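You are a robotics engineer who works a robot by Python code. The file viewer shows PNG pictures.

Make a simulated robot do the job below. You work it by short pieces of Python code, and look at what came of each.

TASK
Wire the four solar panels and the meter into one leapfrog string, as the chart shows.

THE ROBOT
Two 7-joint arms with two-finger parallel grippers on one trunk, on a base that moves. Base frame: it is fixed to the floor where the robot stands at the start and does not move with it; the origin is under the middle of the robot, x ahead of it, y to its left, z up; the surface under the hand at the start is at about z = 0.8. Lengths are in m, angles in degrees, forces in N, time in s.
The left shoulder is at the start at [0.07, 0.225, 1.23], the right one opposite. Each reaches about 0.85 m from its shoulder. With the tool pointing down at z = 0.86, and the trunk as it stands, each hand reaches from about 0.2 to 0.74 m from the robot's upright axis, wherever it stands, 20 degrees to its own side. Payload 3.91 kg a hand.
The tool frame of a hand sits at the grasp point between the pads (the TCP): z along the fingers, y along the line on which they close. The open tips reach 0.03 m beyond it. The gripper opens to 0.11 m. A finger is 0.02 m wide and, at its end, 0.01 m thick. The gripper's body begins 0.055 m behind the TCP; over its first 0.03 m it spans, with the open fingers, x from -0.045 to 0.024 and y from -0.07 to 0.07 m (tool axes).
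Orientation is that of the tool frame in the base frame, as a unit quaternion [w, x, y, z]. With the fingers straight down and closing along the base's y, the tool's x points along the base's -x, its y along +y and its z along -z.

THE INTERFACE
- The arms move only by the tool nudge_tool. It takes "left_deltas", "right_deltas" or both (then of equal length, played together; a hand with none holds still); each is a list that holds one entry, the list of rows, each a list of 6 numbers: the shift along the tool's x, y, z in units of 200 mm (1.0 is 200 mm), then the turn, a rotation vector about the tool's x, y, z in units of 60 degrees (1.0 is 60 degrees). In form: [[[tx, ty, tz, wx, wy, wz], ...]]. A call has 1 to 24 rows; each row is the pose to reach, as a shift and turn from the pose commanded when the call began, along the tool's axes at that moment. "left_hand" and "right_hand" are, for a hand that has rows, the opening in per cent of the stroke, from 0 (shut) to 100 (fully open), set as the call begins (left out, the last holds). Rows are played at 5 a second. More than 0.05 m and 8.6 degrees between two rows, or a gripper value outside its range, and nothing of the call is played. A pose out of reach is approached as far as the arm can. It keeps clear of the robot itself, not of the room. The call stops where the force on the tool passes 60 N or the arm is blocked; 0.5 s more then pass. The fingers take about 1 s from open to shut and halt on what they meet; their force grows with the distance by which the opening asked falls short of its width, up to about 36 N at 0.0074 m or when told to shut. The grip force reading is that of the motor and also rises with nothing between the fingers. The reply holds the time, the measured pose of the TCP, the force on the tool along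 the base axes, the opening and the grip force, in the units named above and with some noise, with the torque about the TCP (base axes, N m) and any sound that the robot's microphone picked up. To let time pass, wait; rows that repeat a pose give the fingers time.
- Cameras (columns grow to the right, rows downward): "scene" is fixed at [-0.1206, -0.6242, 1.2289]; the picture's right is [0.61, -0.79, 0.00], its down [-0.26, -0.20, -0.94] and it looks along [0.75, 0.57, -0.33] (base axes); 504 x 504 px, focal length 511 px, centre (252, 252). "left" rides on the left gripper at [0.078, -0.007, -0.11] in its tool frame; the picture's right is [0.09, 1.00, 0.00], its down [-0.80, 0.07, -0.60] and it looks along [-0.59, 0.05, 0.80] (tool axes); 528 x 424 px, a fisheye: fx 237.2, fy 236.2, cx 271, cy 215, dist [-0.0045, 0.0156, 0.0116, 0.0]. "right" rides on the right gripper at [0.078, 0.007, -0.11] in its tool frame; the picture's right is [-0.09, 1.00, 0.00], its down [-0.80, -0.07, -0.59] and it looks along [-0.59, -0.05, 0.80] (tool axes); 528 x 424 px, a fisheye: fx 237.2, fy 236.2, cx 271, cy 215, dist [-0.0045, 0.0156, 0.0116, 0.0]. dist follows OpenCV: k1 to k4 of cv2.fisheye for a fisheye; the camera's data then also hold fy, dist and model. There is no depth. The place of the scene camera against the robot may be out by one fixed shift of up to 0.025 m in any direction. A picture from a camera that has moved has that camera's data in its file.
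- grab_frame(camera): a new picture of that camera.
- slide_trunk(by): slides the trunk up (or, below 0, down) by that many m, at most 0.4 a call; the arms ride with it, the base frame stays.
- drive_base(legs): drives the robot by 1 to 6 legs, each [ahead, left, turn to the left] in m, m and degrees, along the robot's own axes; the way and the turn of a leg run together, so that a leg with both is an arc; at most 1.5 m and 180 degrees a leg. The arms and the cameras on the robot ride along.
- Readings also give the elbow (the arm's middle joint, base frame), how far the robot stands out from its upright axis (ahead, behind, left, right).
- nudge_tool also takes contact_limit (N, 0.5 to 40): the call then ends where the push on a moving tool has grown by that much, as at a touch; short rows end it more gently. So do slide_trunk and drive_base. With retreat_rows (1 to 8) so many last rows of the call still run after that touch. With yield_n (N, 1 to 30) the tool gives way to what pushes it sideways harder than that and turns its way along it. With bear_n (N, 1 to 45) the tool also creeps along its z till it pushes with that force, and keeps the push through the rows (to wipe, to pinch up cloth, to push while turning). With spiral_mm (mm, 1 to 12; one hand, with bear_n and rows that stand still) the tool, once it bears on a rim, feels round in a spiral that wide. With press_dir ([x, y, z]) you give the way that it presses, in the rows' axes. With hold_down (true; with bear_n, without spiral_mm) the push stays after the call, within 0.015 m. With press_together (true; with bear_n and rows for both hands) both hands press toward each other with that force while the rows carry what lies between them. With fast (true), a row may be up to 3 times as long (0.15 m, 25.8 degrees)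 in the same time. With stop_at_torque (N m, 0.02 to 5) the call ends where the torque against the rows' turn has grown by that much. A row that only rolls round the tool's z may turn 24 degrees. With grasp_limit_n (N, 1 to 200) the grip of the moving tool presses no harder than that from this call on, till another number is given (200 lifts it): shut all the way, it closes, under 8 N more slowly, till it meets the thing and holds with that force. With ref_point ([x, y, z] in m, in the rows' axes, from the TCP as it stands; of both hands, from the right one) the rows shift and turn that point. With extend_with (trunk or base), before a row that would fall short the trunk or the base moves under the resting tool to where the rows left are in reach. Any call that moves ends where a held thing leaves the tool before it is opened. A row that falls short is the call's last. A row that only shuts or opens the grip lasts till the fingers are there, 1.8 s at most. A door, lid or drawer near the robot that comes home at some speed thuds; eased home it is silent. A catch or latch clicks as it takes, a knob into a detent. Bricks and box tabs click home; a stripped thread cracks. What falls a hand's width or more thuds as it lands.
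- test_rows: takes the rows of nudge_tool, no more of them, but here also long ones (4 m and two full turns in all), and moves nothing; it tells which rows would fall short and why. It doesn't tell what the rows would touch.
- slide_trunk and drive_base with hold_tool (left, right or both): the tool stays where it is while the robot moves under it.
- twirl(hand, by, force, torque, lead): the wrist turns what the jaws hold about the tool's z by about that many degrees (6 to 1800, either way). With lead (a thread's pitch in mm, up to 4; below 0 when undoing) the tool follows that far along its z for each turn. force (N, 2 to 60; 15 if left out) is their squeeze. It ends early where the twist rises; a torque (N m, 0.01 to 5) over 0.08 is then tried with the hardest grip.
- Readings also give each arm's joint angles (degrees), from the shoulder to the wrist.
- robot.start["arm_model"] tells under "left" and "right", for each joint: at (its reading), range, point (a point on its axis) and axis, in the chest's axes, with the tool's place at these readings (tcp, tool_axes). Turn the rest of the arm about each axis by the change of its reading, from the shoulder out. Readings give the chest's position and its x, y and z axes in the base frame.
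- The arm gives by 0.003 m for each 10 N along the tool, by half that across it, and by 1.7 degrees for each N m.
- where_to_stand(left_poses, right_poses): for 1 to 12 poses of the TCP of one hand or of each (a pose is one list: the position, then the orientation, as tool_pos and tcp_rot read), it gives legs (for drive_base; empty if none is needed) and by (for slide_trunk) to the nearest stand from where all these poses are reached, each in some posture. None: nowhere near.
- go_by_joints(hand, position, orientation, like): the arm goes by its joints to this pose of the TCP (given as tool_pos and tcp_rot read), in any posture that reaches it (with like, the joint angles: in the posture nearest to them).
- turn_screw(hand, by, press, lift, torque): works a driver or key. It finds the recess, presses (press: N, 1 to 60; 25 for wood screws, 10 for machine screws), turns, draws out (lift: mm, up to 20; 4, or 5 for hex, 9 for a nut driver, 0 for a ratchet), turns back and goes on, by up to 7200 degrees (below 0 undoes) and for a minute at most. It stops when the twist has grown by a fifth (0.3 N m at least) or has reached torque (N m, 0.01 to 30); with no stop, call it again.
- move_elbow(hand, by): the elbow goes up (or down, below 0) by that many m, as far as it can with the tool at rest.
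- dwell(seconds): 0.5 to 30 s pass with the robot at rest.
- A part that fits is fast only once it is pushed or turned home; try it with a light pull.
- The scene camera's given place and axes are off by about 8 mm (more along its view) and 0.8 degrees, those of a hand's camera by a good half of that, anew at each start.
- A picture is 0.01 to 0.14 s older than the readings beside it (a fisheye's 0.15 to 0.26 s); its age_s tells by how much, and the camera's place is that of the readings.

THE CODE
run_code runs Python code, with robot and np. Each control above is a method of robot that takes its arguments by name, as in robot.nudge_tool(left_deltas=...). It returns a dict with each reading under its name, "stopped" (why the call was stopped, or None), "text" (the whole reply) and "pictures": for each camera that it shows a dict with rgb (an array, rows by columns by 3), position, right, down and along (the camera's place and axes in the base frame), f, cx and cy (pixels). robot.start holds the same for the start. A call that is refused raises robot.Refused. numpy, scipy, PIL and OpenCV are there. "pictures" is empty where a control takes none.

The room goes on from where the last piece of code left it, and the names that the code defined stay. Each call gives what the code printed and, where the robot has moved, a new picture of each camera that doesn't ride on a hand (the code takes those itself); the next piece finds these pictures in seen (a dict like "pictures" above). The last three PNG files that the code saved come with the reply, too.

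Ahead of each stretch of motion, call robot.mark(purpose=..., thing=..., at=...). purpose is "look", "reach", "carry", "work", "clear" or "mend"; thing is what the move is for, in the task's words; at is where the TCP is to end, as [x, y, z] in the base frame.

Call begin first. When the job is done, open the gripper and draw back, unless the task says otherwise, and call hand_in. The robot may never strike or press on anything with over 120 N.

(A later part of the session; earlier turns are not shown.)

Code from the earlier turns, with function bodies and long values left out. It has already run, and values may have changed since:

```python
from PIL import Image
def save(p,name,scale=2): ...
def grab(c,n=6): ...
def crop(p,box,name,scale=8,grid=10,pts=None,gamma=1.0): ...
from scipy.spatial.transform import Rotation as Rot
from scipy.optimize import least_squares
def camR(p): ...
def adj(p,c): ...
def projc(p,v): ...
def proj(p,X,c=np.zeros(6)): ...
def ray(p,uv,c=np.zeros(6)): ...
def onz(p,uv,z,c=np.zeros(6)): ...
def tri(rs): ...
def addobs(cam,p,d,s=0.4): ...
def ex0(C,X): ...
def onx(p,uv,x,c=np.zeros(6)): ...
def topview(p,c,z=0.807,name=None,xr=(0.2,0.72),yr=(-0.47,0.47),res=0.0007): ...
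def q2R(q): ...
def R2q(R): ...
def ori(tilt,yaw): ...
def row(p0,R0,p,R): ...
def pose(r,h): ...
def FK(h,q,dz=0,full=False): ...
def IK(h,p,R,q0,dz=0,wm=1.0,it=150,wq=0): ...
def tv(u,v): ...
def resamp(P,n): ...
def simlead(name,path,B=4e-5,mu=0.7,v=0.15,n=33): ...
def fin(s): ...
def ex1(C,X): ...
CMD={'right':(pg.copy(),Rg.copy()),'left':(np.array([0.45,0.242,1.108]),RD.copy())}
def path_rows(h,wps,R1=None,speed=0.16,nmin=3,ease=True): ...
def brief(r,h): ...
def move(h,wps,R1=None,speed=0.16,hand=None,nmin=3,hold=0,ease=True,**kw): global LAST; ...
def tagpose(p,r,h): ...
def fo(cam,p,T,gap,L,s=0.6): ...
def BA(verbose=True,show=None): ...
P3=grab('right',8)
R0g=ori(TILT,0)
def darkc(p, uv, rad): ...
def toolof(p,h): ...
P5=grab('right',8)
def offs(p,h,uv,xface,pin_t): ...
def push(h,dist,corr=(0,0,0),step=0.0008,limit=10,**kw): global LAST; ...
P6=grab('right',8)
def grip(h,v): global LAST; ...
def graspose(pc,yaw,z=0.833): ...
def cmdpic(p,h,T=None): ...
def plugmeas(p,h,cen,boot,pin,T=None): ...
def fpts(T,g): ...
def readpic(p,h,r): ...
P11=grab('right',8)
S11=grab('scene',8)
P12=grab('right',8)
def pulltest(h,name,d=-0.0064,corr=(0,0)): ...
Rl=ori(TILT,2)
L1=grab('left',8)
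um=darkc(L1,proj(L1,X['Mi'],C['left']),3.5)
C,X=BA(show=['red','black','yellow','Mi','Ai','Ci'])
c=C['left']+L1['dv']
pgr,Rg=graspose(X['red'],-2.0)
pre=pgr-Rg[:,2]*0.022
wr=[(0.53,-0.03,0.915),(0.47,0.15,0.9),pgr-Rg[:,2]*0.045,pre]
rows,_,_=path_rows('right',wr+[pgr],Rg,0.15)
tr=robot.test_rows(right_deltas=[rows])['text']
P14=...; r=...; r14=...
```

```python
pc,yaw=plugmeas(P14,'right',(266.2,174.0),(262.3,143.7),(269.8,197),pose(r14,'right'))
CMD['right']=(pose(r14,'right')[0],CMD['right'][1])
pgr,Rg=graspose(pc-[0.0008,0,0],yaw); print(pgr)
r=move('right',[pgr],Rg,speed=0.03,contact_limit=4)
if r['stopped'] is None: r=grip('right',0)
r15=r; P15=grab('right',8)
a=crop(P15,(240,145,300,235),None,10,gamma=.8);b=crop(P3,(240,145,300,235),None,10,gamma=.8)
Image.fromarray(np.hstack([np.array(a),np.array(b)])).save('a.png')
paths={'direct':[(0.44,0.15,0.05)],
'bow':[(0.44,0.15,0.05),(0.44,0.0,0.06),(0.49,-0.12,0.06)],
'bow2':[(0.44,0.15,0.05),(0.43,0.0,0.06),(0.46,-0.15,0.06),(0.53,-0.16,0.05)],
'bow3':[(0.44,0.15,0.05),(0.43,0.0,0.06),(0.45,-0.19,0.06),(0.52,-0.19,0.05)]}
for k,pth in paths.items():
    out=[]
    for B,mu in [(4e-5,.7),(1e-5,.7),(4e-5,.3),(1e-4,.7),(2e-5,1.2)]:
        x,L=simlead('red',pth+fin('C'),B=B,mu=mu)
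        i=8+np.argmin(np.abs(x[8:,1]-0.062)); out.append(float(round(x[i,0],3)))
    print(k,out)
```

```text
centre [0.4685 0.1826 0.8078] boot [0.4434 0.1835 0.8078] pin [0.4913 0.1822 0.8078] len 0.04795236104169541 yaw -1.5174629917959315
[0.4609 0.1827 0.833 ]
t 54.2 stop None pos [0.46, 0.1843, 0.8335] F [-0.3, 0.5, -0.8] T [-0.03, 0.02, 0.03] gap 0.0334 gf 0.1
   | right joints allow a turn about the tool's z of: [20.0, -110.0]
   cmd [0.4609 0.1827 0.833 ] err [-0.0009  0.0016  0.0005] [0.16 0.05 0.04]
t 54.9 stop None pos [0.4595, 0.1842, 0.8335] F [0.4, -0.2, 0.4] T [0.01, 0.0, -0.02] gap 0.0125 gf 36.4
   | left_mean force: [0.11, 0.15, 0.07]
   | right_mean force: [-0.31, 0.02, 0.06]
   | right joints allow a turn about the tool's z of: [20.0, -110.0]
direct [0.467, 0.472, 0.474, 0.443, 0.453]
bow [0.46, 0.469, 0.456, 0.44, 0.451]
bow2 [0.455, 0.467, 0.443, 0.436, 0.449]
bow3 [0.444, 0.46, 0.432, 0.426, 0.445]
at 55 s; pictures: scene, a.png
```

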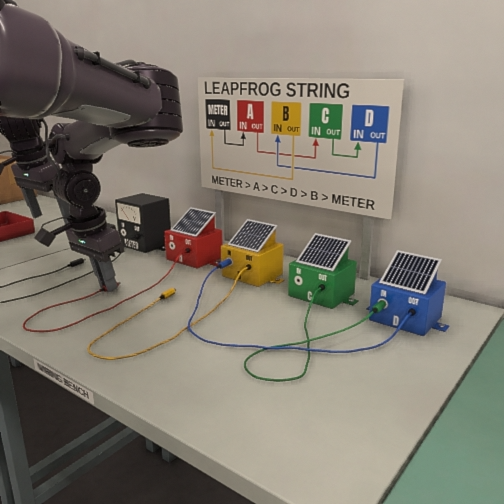

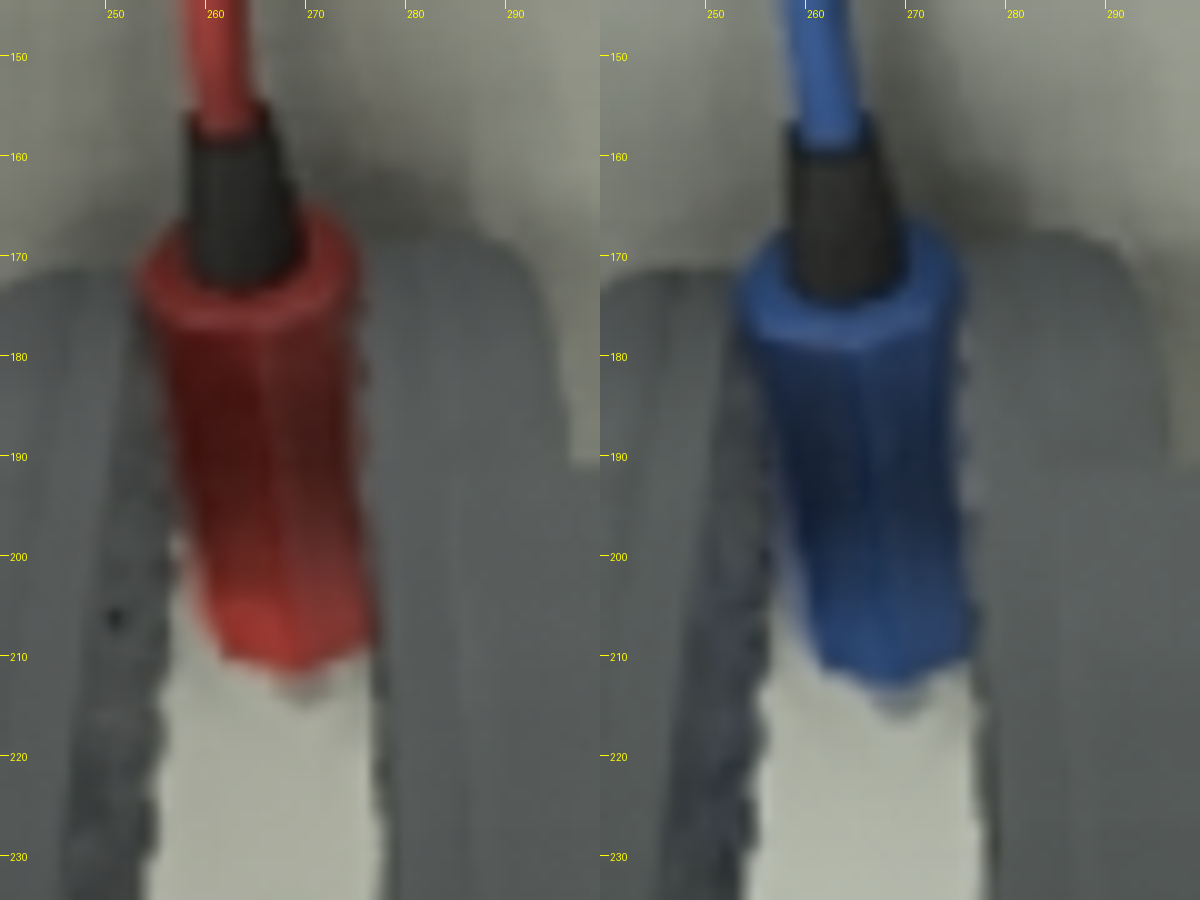

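```python
pend=np.array([0.620,-0.1442,0.8665])
wps=[(0.459,0.175,0.86),(0.459,0.12,0.885),(0.461,0.0,0.89),(0.50,-0.125,0.887),(0.565,-0.146,0.873),(0.598,-0.1442,0.8667),pend]
rows,_,_=path_rows('right',wps,R0g,0.13); tr=robot.test_rows(right_deltas=[rows])['text']; print(len(rows),tr)
if tr.startswith('every'):
    robot.mark(purpose='carry',thing='red plug of panel A to IN of panel C',at=pend.tolist())
    r=move('right',wps,R0g,speed=0.13,hold=1); r16=r
    P16=grab('right',8)
    u=proj(readpic(P16,'right',r),X['Ci'],C['right']); print(u)
    a=crop(P16,(240,145,300,245),None,9,gamma=.7);b=crop(P11,(240,145,300,245),None,9,gamma=.7)
    Image.fromarray(np.hstack([np.array(a),np.array(b)])).save('a.png'); crop(P16,(250,195,290,235),'b.png',22,pts=[u],gamma=.7)
```

```text
19 every row is in reach
t 59.1 stop None pos [0.6212, -0.1438, 0.8693] F [0.9, 0.4, -0.1] T [-0.01, 0.0, 0.0] gap 0.0124 gf 35.7
   | right joints allow a turn about the tool's z of: [50.0, -320.0]
   cmd [ 0.62   -0.1442  0.8665] err [0.0012 0.0004 0.0028] [ 0.22 -0.06  0.14]
[269.0614 211.5402]
at 59 s; pictures: scene, a.png, b.png
```

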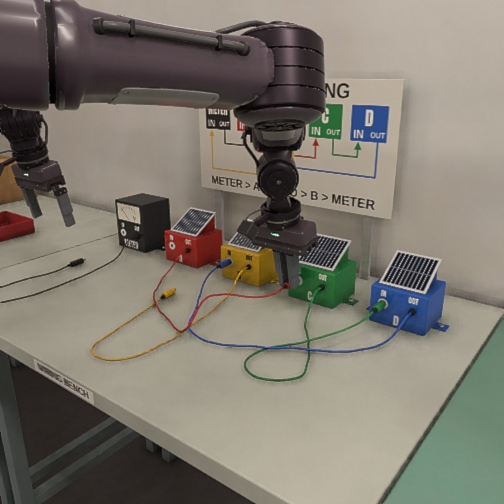

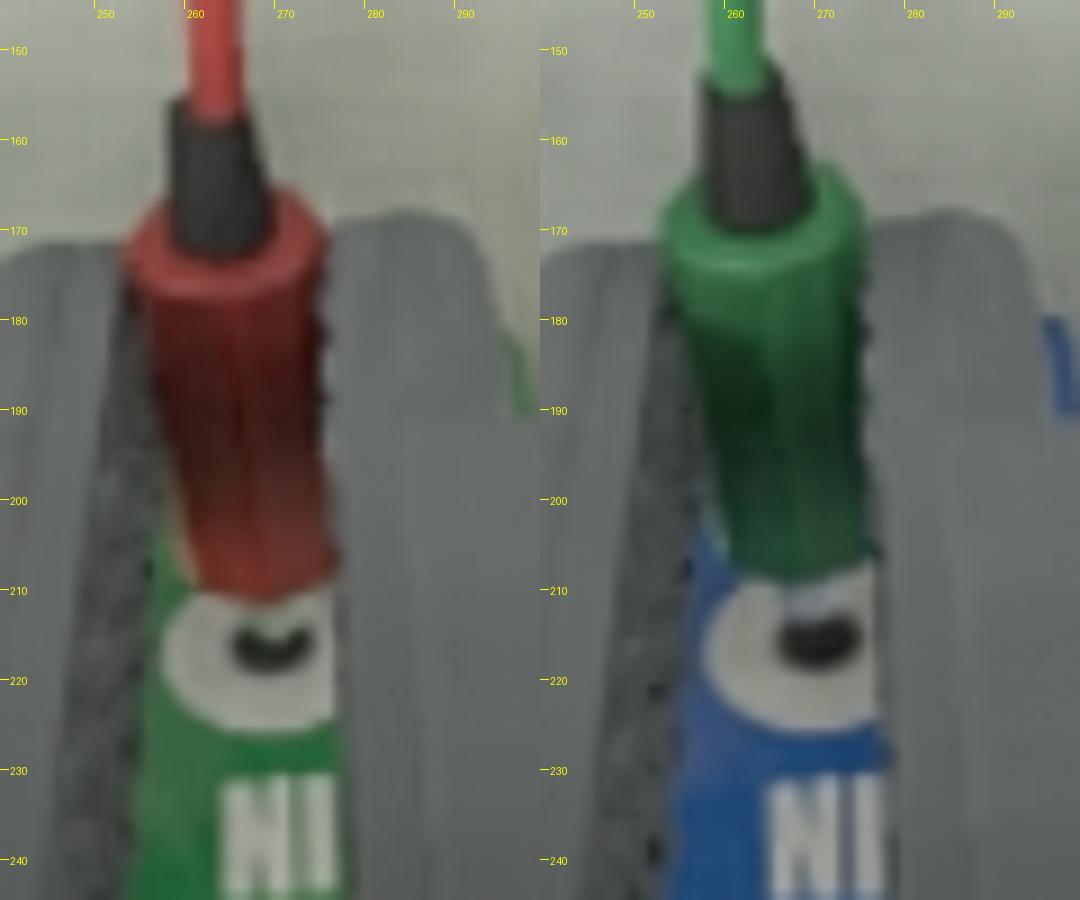

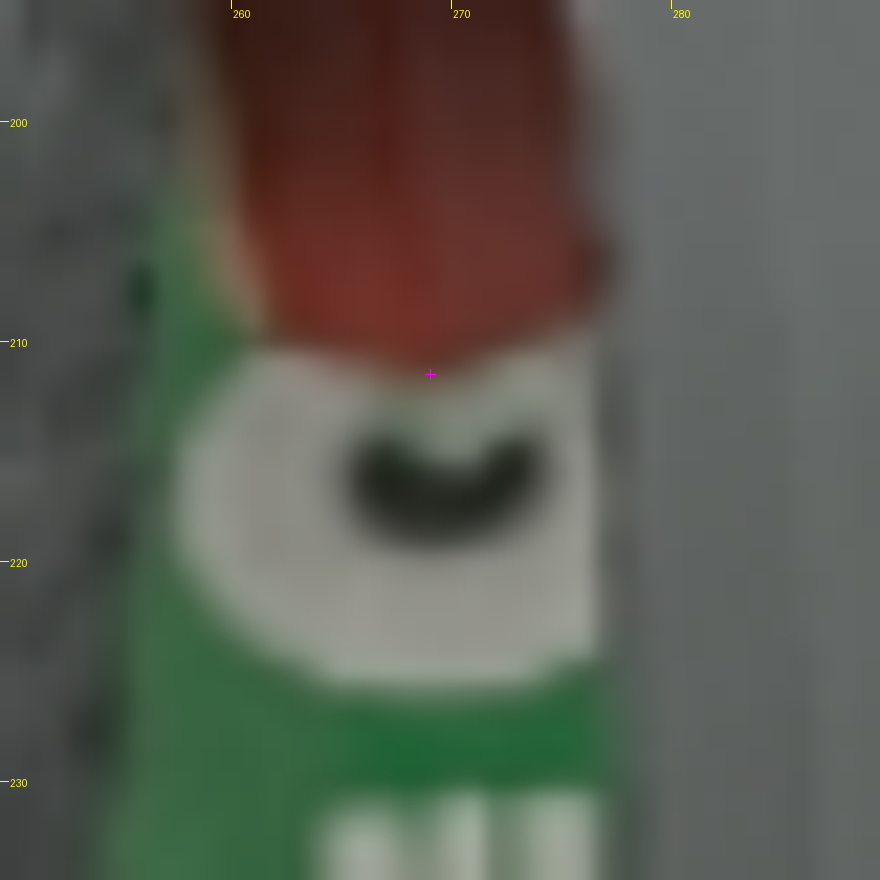

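```python
print('cam-derived',toolof(P16,'right')[0],'cmd',CMD['right'][0],'read',r16['right_tool_pos'])
S16=grab('scene',10)
save(P16,'a.png',2)
q=cmdpic(P16,'right')
for n in ['Ai','Ao','Bo','Co','Do','Mi','Ci']: print(n,proj(q,X[n],C['right']))
pts=proj(q,np.array([X[n] for n in ['Ai','Ao','Bo','Co','Do','Ci']]),C['right'])
a=crop(P16,(30,190,240,260),None,7,pts=pts);b=crop(P16,(318,180,528,250),None,7,pts=pts)
Image.fromarray(np.vstack([np.array(a),np.array(b)])).save('b.png')
a=crop(S16,(270,260,315,305),None,14,gamma=.8,pts=proj(S16,np.array(fpts(CMD['right'],.0121)),C['scene']))
b=crop(S11,(357,283,402,328),None,14,gamma=.8,pts=proj(S16,np.array(fpts((np.array([0.6206,-0.3136,0.8652]),R0g),.0121)),C['scene']))
c_=crop(S16,(140,275,185,320),None,14,gamma=.8)
Image.fromarray(np.hstack([np.array(a),np.array(b),np.array(c_)])).save('c.png')
```

```text
cam-derived [ 0.6199 -0.1417  0.8697] cmd [ 0.62   -0.1442  0.8665] read [0.6212, -0.1438, 0.8693]
Ai [556.0644 193.9902]
Ao [535.923  194.1192]
Bo [419.305  202.5712]
Co [199.3792 218.4574]
Do [ 56.8381 229.478 ]
Mi [605.9868 190.4517]
Ci [270.1073 215.5406]
at 59 s; pictures: a.png, b.png, c.png
```

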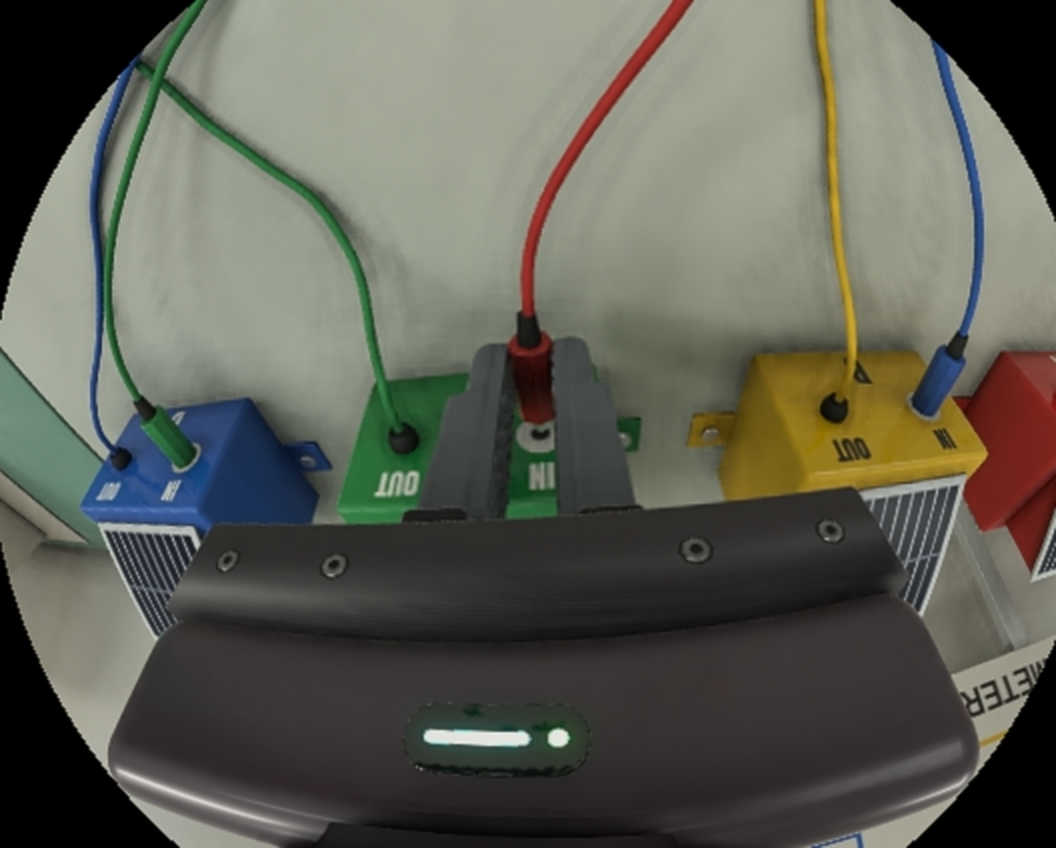

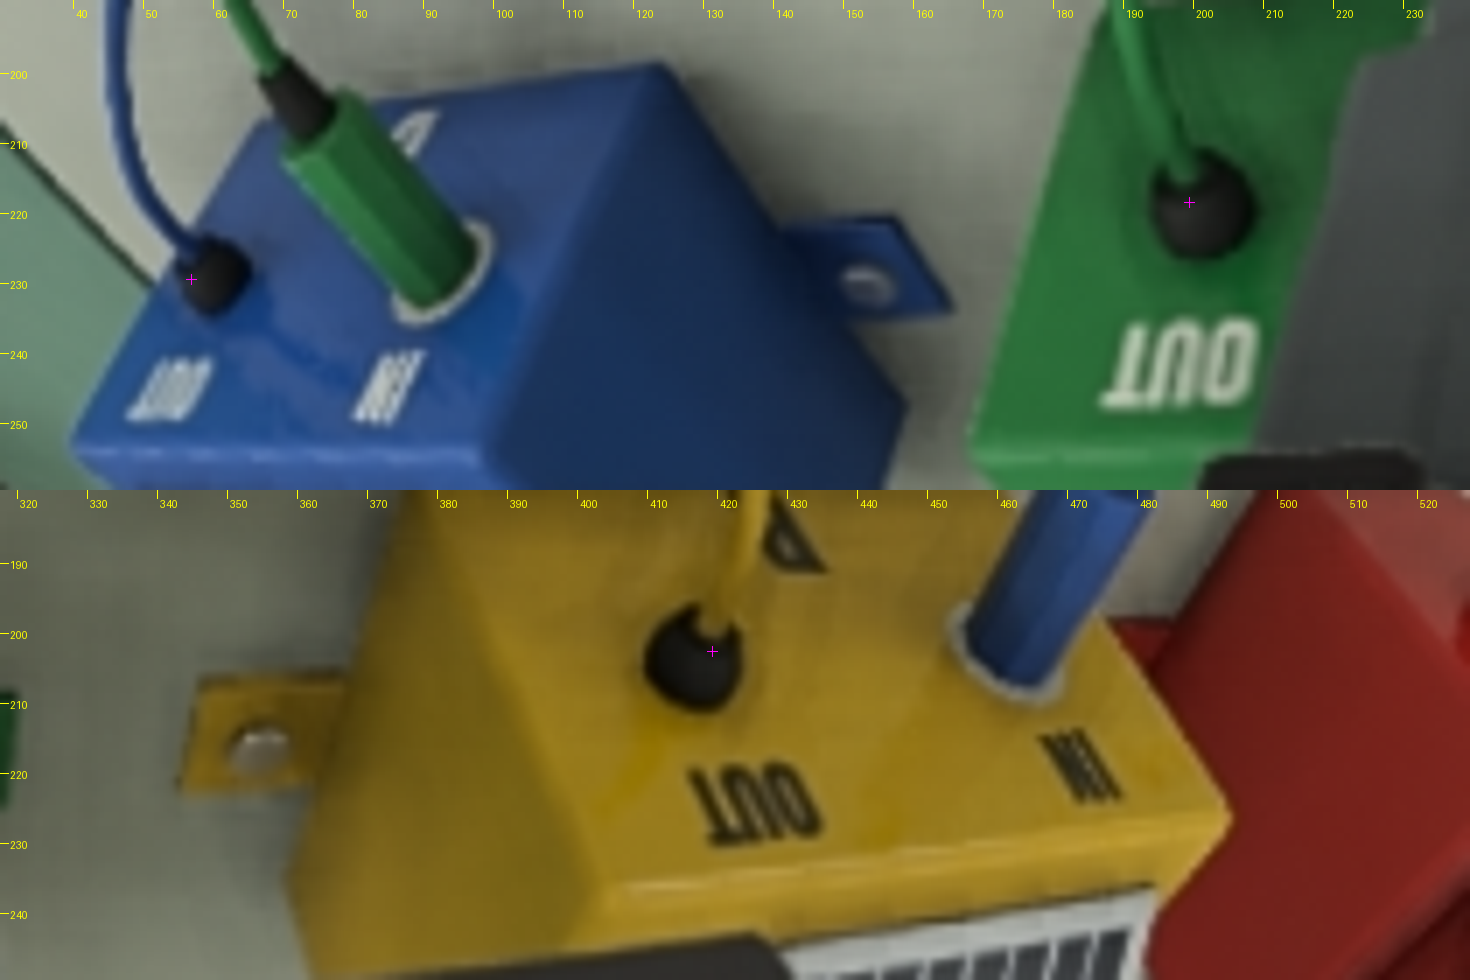

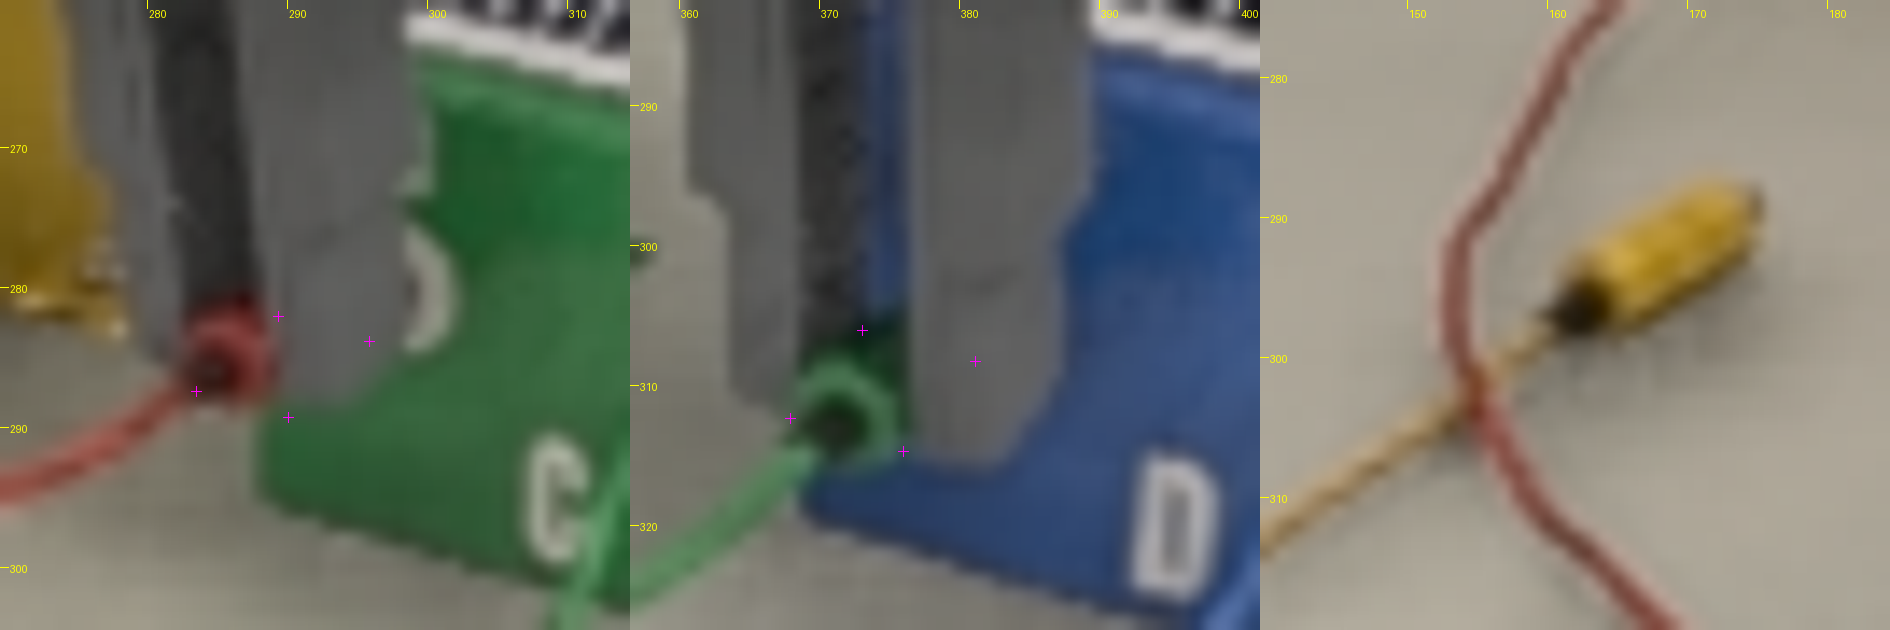

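```python
def pnp(p,h,T,d,sr=0.003):
    def f(x):
        q=cmdpic(p,h,(T[0]+x[:3],Rot.from_rotvec(x[3:]).as_matrix()@T[1]))
        return np.r_[np.concatenate([(proj(q,X[n],C[h])-np.array(uv[:2]))/uv[2] for n,uv in d.items()]),x[:3]/.005,x[3:]/sr]
    s=least_squares(f,np.zeros(6),x_scale=.001); sd=np.sqrt(np.diag(np.linalg.inv(s.jac.T@s.jac)))
    print('tool',T[0]+s.x[:3],'rot',np.degrees(s.x[3:]).round(2),'sd',sd[:3],'res',s.fun[:-6].round(1)); return T[0]+s.x[:3]
pnp(P16,'right',pose(r16,'right'),dict(Ci=(269.8,215.8,.3),Di=(92.8,228.4,.5),Bi=(461.2,202.4,.6),Do=(60,228.8,.8),Co=(201.3,218.6,.8),Bo=(416.5,203.5,.8)))
a=crop(P11,(330,170,528,260),None,7);b=crop(P5,(0,190,198,280),None,7); c_=crop(P5,(330,170,528,260),None,7)
Image.fromarray(np.vstack([np.array(a),np.array(b)])).save('a.png')
for nm,p,T,names in [('P5',P5,(np.array([0.6215,0.0247,0.8654]),R0g),['Ai','Ci']),('P6',P6,(np.array([0.6323,0.0263,0.8664]),R0g),['Ai','Ci']),('P11',P11,(np.array([0.6206,-0.3136,0.8652]),R0g),['Ci']),('P12',P12,(np.array([0.6352,-0.3144,0.8668]),R0g),['Ci'])]:
    d={n:tuple(darkc(p,proj(cmdpic(p,'right',T),X[n],C['right']),4.8))+(.3,) for n in names}
    if nm=='P5': d['Bi']=(271,215.8,.3)
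    if nm=='P11': d['Di']=(270.4,215.5,.3)
    print(nm,T[0],d); pnp(p,'right',T,d)
```

```text
tool [ 0.6165 -0.1439  0.8692] rot [-0.29  0.   -0.02] sd [0.0004 0.0002 0.0003] res [ 0.7  0.3 -0.6  0.  -0.7 -0.9 -0.4  0.3 -0.4 -0.  -0.4 -0. ]
P5 [0.6215 0.0247 0.8654] {'Ai': (np.float64(465.78222788605456), np.float64(201.61516328683814), 0.3), 'Ci': (np.float64(89.14332988787186), np.float64(228.45111597580583), 0.3), 'Bi': (271, 215.8, 0.3)}
tool [0.621  0.025  0.8654] rot [-0.05  0.    0.13] sd [0.0002 0.0002 0.0002] res [ 0.1  0.   0.2  0.4 -0.2 -0.4]
P6 [0.6323 0.0263 0.8664] {'Ai': (np.float64(470.6823515301639), np.float64(193.61457027396827), 0.3), 'Ci': (np.float64(81.51071592333697), np.float64(221.1813341451305), 0.3)}
tool [0.6318 0.0264 0.8649] rot [-0.16  0.    0.16] sd [0.0002 0.0007 0.0002] res [-0.  -0.3  0.   0.3]
P11 [ 0.6206 -0.3136  0.8652] {'Ci': (np.float64(466.13134037359595), np.float64(201.71802145176974), 0.3), 'Di': (270.4, 215.5, 0.3)}
tool [ 0.6215 -0.3147  0.8651] rot [-0.16 -0.    0.13] sd [0.0005 0.0003 0.0005] res [-0.1 -0.6  0.   0.5]
P12 [ 0.6352 -0.3144  0.8668] {'Ci': (np.float64(471.4245049590589), np.float64(190.30852684591488), 0.3)}
tool [ 0.6337 -0.3141  0.8657] rot [-0.    0.    0.01] sd [0.0026 0.0036 0.0025] res [ 0. -0.]
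at 59 s; pictures: a.png
```

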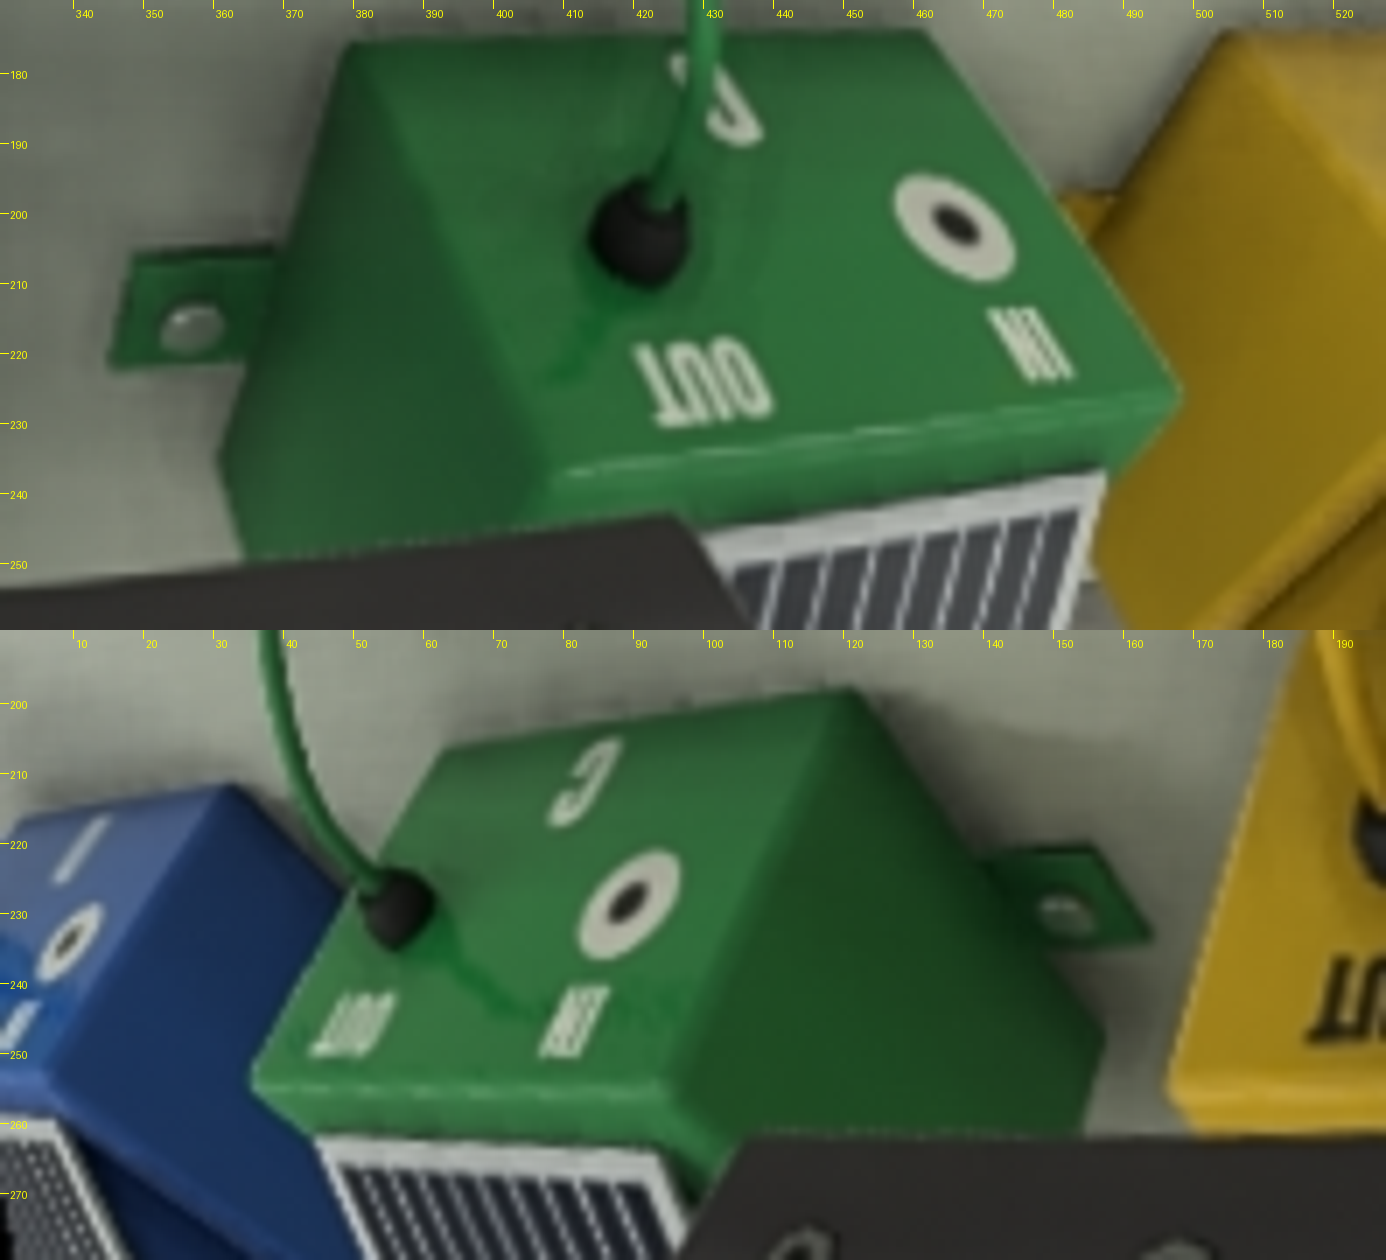

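```python
robot.mark(purpose='work',thing='red plug into IN of panel C',at=[0.634,-0.1442,0.866])
r=push('right',0.020,(0,-0.0003,-0.0035),step=0.001,limit=12)
P17=grab('right',8)
a=crop(P17,(240,145,300,245),None,9,gamma=.7);b=crop(P6,(240,145,300,245),None,9,gamma=.7)
Image.fromarray(np.hstack([np.array(a),np.array(b)])).save('a.png')
```

```text
t 61.9 stop stopped in row 11 (right hand): the force on the tool changed by as much as was asked; the commanded pose now lies on the row's line, as far along as the tool got pos [0.6229, -0.1451, 0.8633] F [-4.0, 0.7, 1.2] T [0.03, 0.07, -0.01] gap 0.0125 gf 35.7
   | right joints allow a turn about the tool's z of: [50.0, -320.0]
   | stopped in row 11 (right hand): the force on the tool changed by as much as was asked; the commanded pose now lies on the row's line, as far along as the tool got
  aim [ 0.64   -0.1445  0.863 ]
at 62 s; pictures: scene, a.png
```

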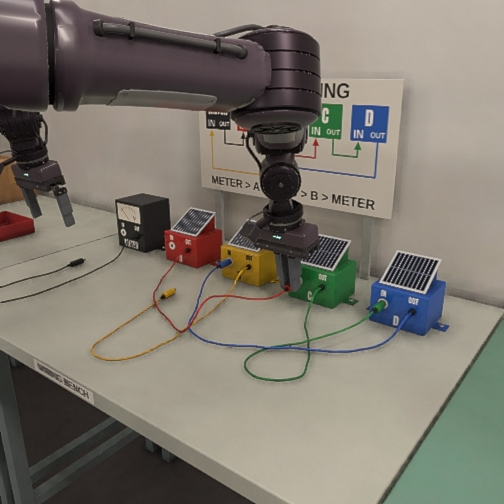

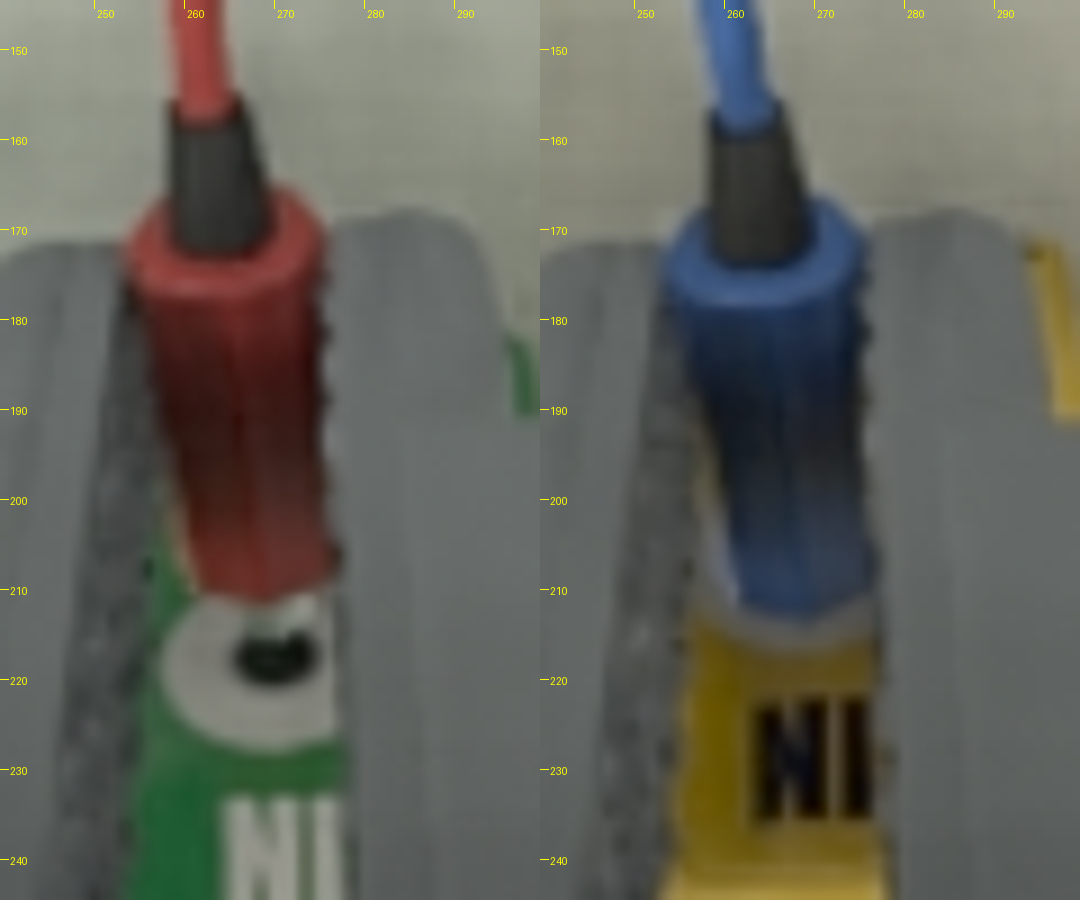

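```python
r17=r
q=readpic(P17,'right',r17)
a=crop(P17,(70,205,115,250),None,12,gamma=.8);b=crop(P17,(248,195,293,240),None,12,gamma=.7);c_=crop(P17,(443,182,488,227),None,12,gamma=.8)
Image.fromarray(np.hstack([np.array(a),np.array(b),np.array(c_)])).save('a.png')
print(toolof(P17,'right')[0], [proj(q,X[n],C['right']) for n in ['Di','Ci','Bi']])
```

```text
[ 0.6211 -0.1432  0.864 ] [array([ 86.1557, 229.7656]), array([270.7524, 216.909 ]), array([467.1411, 202.1153])]
at 62 s; pictures: a.png
```

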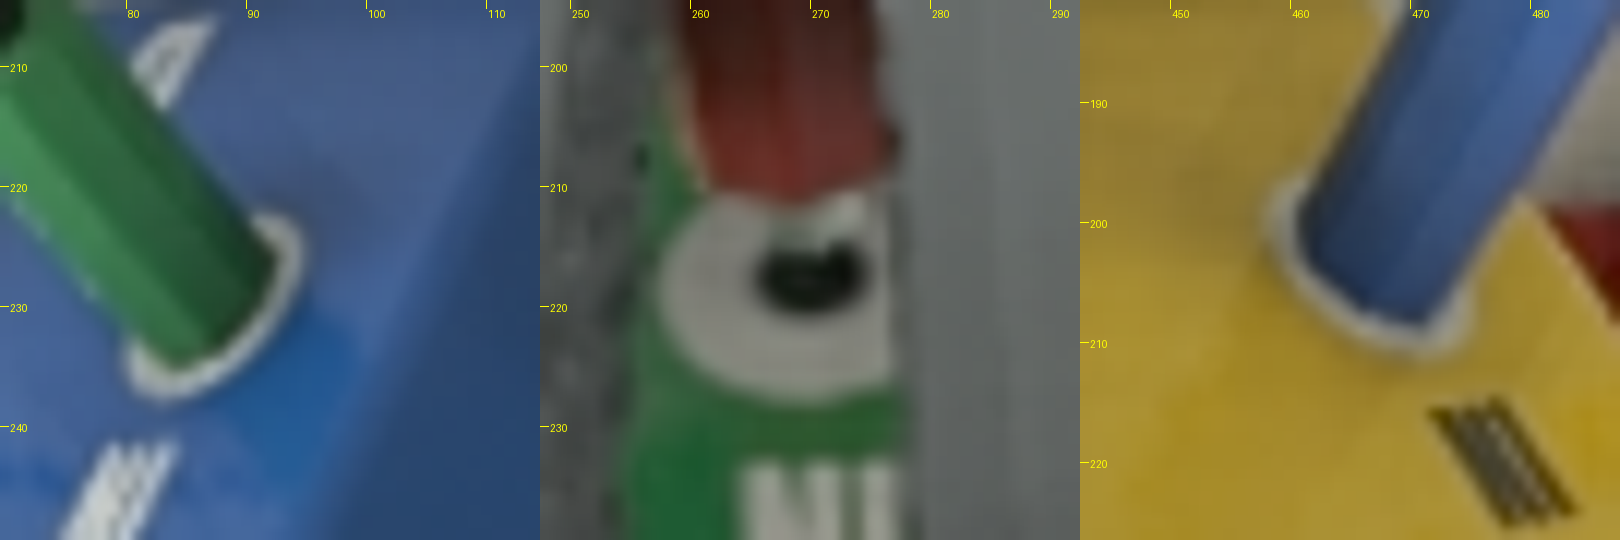

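```python
pnp(P17,'right',pose(r17,'right'),dict(Ci=(270.2,217.4,.3),Di=(87.3,230,.4),Bi=(466.6,203.5,.5)))
CMD['right']=(np.array([0.6232,-0.1445,0.863]),R0g)
tgt=np.array([0.6208,-0.1445,0.8665])
robot.mark(purpose='mend',thing='red plug, pin met the ring below IN of panel C',at=tgt.tolist())
r=move('right',[(0.6208,-0.1445,0.8642),tgt],speed=0.02,hold=1); r18=r
P18=grab('right',8)
q=readpic(P18,'right',r18)
a=crop(P18,(70,205,115,250),None,12,gamma=.8);b=crop(P18,(248,195,293,240),None,12,gamma=.7);c_=crop(P18,(443,182,488,227),None,12,gamma=.8)
Image.fromarray(np.hstack([np.array(a),np.array(b),np.array(c_)])).save('a.png')
print(toolof(P18,'right')[0], [proj(q,X[n],C['right']) for n in ['Di','Ci','Bi']])
```

```text
tool [ 0.6217 -0.1446  0.8638] rot [-0.17  0.   -0.04] sd [0.0003 0.0002 0.0003] res [ 0.4  0.6 -0.5 -0.3 -0.6 -0.9]
t 63.0 stop None pos [0.622, -0.1437, 0.8659] F [-0.6, 0.5, 0.9] T [0.03, -0.04, 0.01] gap 0.0125 gf 36.3
   | right joints allow a turn about the tool's z of: [50.0, -320.0]
   cmd [ 0.6208 -0.1445  0.8665] err [ 0.0012  0.0008 -0.0006] [0.08 0.07 0.35]
[ 0.6203 -0.1439  0.867 ] [array([ 87.0569, 227.5027]), array([268.8366, 214.4646]), array([464.3355, 200.4861])]
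at 63 s; pictures: scene, a.png
```

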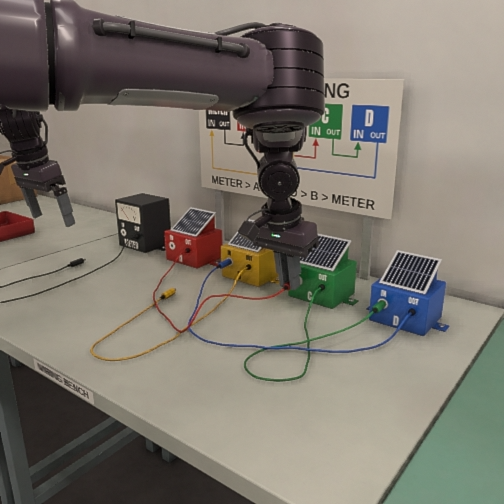

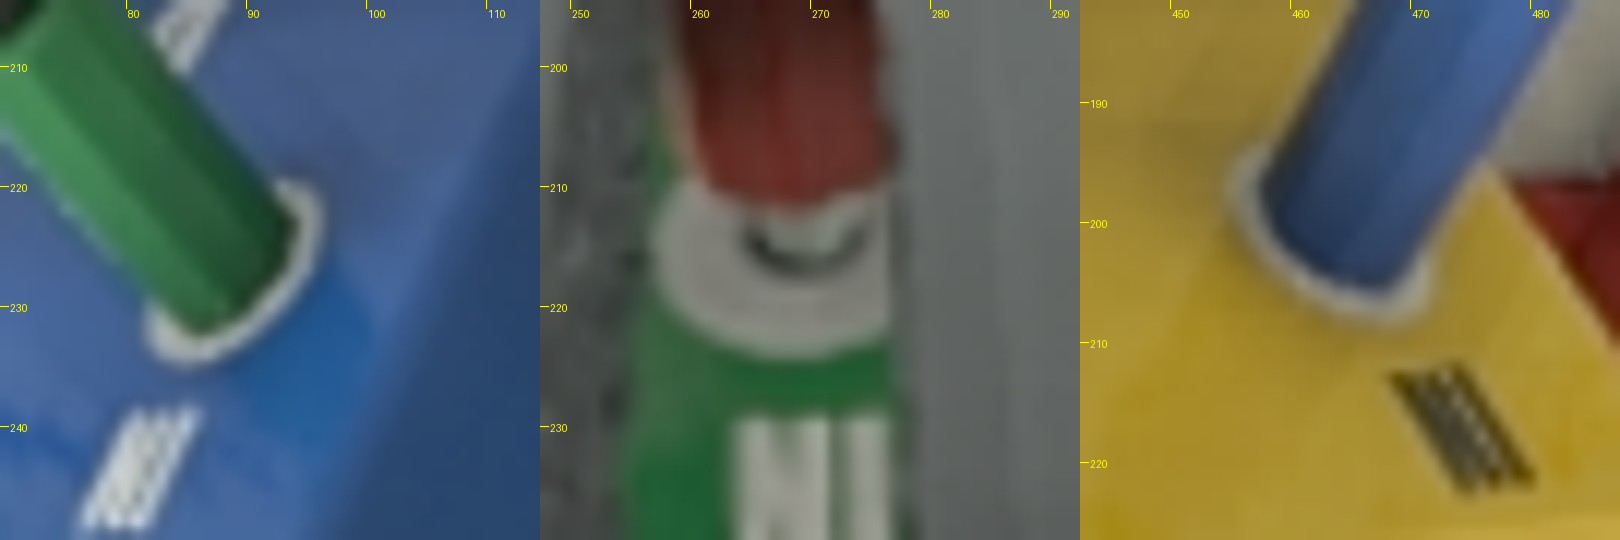

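```python
robot.mark(purpose='work',thing='red plug into IN of panel C',at=[0.633,-0.1445,0.8665])
r=push('right',0.016,(0,-0.0002,0),step=0.001,limit=14)
P19=grab('right',8)
a=crop(P19,(240,145,300,245),None,9,gamma=.7);b=crop(P6,(240,145,300,245),None,9,gamma=.7)
Image.fromarray(np.hstack([np.array(a),np.array(b)])).save('a.png')
```

```text
t 66.5 stop None pos [0.6332, -0.1436, 0.868] F [-12.5, 1.3, -1.5] T [0.09, 0.42, 0.02] gap 0.0124 gf 36.1
   | right joints allow a turn about the tool's z of: [60.0, -320.0]
   | heard: snap
  aim [ 0.6368 -0.1447  0.8665]
at 67 s; pictures: scene, a.png
```

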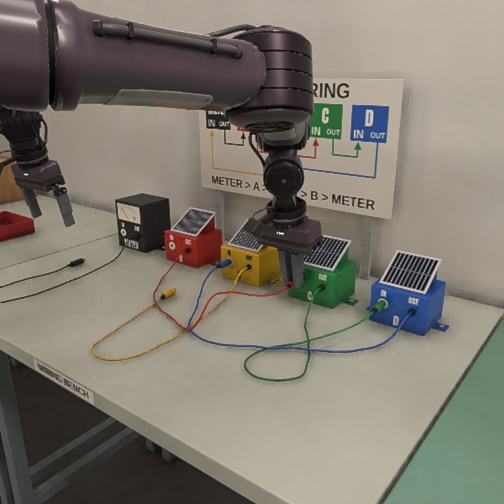

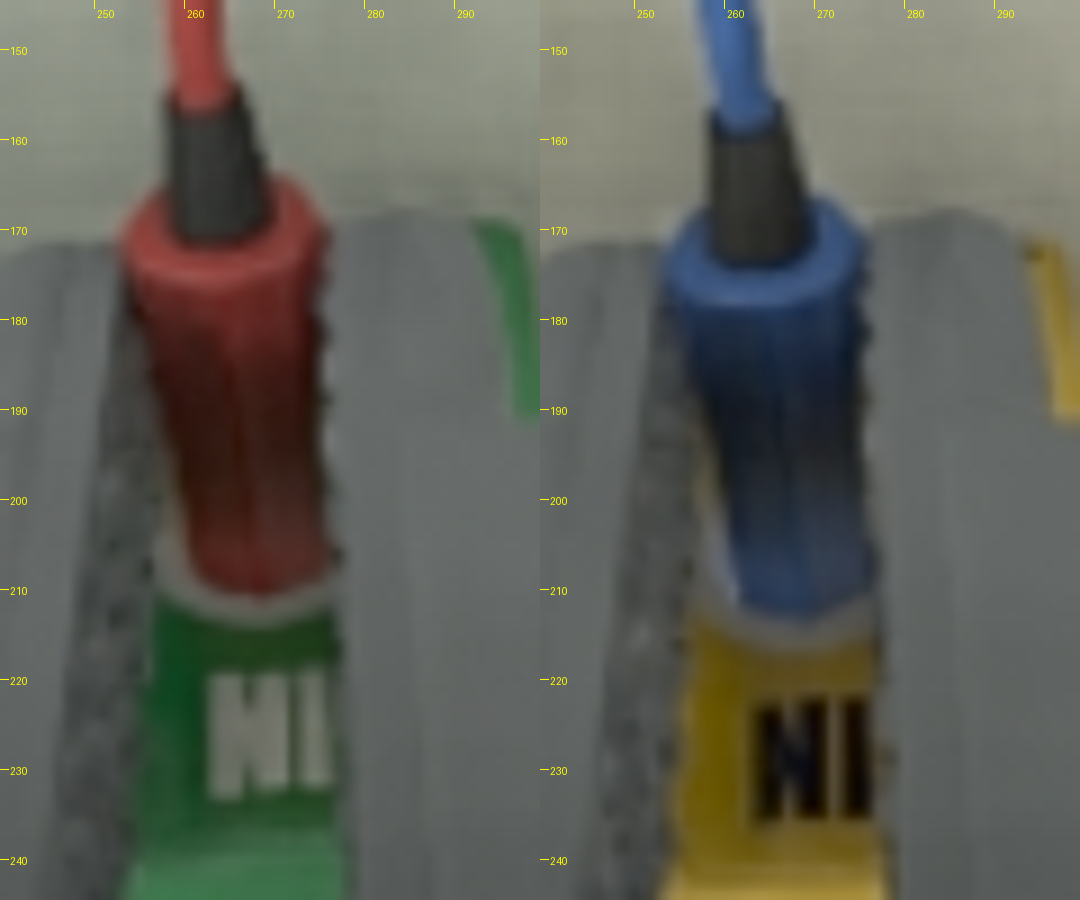

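```python
ok=pulltest('right','red plug',d=-0.0068)
if ok:
    tgt=np.array([0.49,-0.22,0.985])
    robot.mark(purpose='clear',thing='red plug, seated in IN of panel C',at=tgt.tolist())
    grip('right',30)
    r=move('right',[(0.621,-0.145,0.895),(0.58,-0.165,0.935),tgt],speed=0.12)
    pgr,Rg=graspose(X['black'],3.3); pre=pgr-Rg[:,2]*0.022
    CMD['left']=(np.array([0.4803,0.3855,0.935]),Rl)
    robot.mark(purpose='reach',thing='black plug of the meter',at=pgr.tolist())
    r=move('left',[pgr-Rg[:,2]*0.05+[0,0.004,0],pre],Rg,speed=0.06,hand=30,hold=2); rL2=r
    L2=grab('left',8)
    crop(L2,(220,125,320,225),'a.png',9,gamma=.8,pts=[proj(readpic(L2,'left',r),X['black'],C['left'])]); save(L2,'b.png',2)
```

```text
t 67.8 stop None pos [0.633, -0.1436, 0.8676] F [1.2, 0.2, -1.9] T [0.01, 0.05, 0.01] gap 0.0124 gf 36.2
   | left_mean force: [0.24, 0.05, -0.05]
   | right_mean force: [-0.01, 0.94, -0.72]
   | right joints allow a turn about the tool's z of: [60.0, -320.0]
   cmd [ 0.63   -0.1447  0.8665] err [0.003  0.0011 0.0011] [0.19 0.29 0.37]
pull -0.01 moved -0.00019999999999997797
at 68 s; pictures: scene
```

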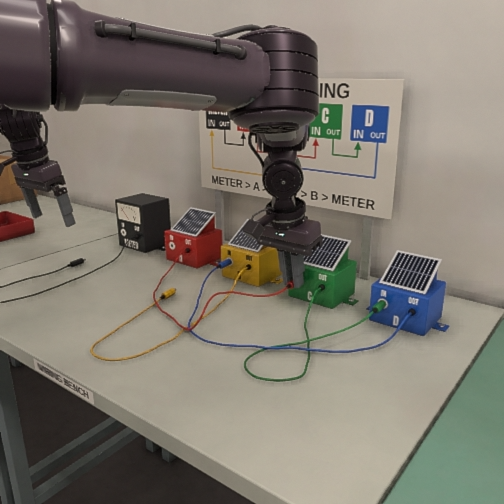

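```python
ok=pulltest('right','red plug',d=-0.002)
def after_red():
    global r,rL2,L2,pgr,Rg
    tgt=np.array([0.49,-0.22,0.985])
    robot.mark(purpose='clear',thing='red plug, seated in IN of panel C',at=tgt.tolist())
    grip('right',30)
    r=move('right',[(0.62,-0.145,0.895),(0.58,-0.165,0.935),tgt],speed=0.12)
    pgr,Rg=graspose(X['black'],3.3); pre=pgr-Rg[:,2]*0.022
    CMD['left']=(np.array([0.4803,0.3855,0.935]),Rl)
    robot.mark(purpose='reach',thing='black plug of the meter',at=pgr.tolist())
    r=move('left',[pgr-Rg[:,2]*0.05+[0,0.004,0],pre],Rg,speed=0.06,hand=30,hold=2); rL2=r
    L2=grab('left',8)
    crop(L2,(220,125,320,225),'a.png',9,gamma=.8,pts=[proj(readpic(L2,'left',r),X['black'],C['left'])]); save(L2,'b.png',2)
if ok: after_red()
```

```text
t 69.1 stop None pos [0.6325, -0.1443, 0.8675] F [6.4, 0.8, -2.5] T [0.02, -0.09, 0.05] gap 0.0124 gf 36.1
   | left_mean force: [-0.19, -0.1, 0.05]
   | right_mean force: [5.79, 1.49, -2.18]
   | right joints allow a turn about the tool's z of: [60.0, -320.0]
   cmd [ 0.628  -0.1447  0.8665] err [0.0045 0.0004 0.001 ] [ 0.09 -0.29  0.24]
pull 5.79 moved -0.000500000000000056
t 71.0 stop None pos [0.6342, -0.1441, 0.8673] F [0.0, -0.5, 1.0] T [0.01, -0.01, -0.01] gap 0.0333 gf 0.0
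   | left_mean force: [0.05, -0.06, -0.27]
   | right_mean force: [0.24, 0.35, -0.41]
   | right joints allow a turn about the tool's z of: [60.0, -320.0]
t 73.2 stop None pos [0.4911, -0.2215, 0.9848] F [0.0, 0.5, -0.8] T [0.01, 0.02, 0.02] gap 0.0333 gf 0.0
   | right joints allow a turn about the tool's z of: [30.0, -320.0]
   cmd [ 0.49  -0.22   0.985] err [ 0.0011 -0.0015 -0.0002] [ 0.14 -0.29 -0.22]
t 75.2 stop None pos [0.4986, 0.3539, 0.8536] F [-0.2, -0.5, 0.5] T [0.0, -0.03, -0.01] gap 0.033 gf 0.1
   | left_mean force: [0.2, -0.81, -0.25]
   | right_mean force: [0.37, 0.08, -0.14]
   | left joints allow a turn about the tool's z of: [310.0, -40.0]
   cmd [0.498  0.3549 0.8545] err [ 0.0006 -0.001  -0.0009] [-0.06 -0.06 -0.54]
at 75 s; pictures: scene, a.png, b.png
```

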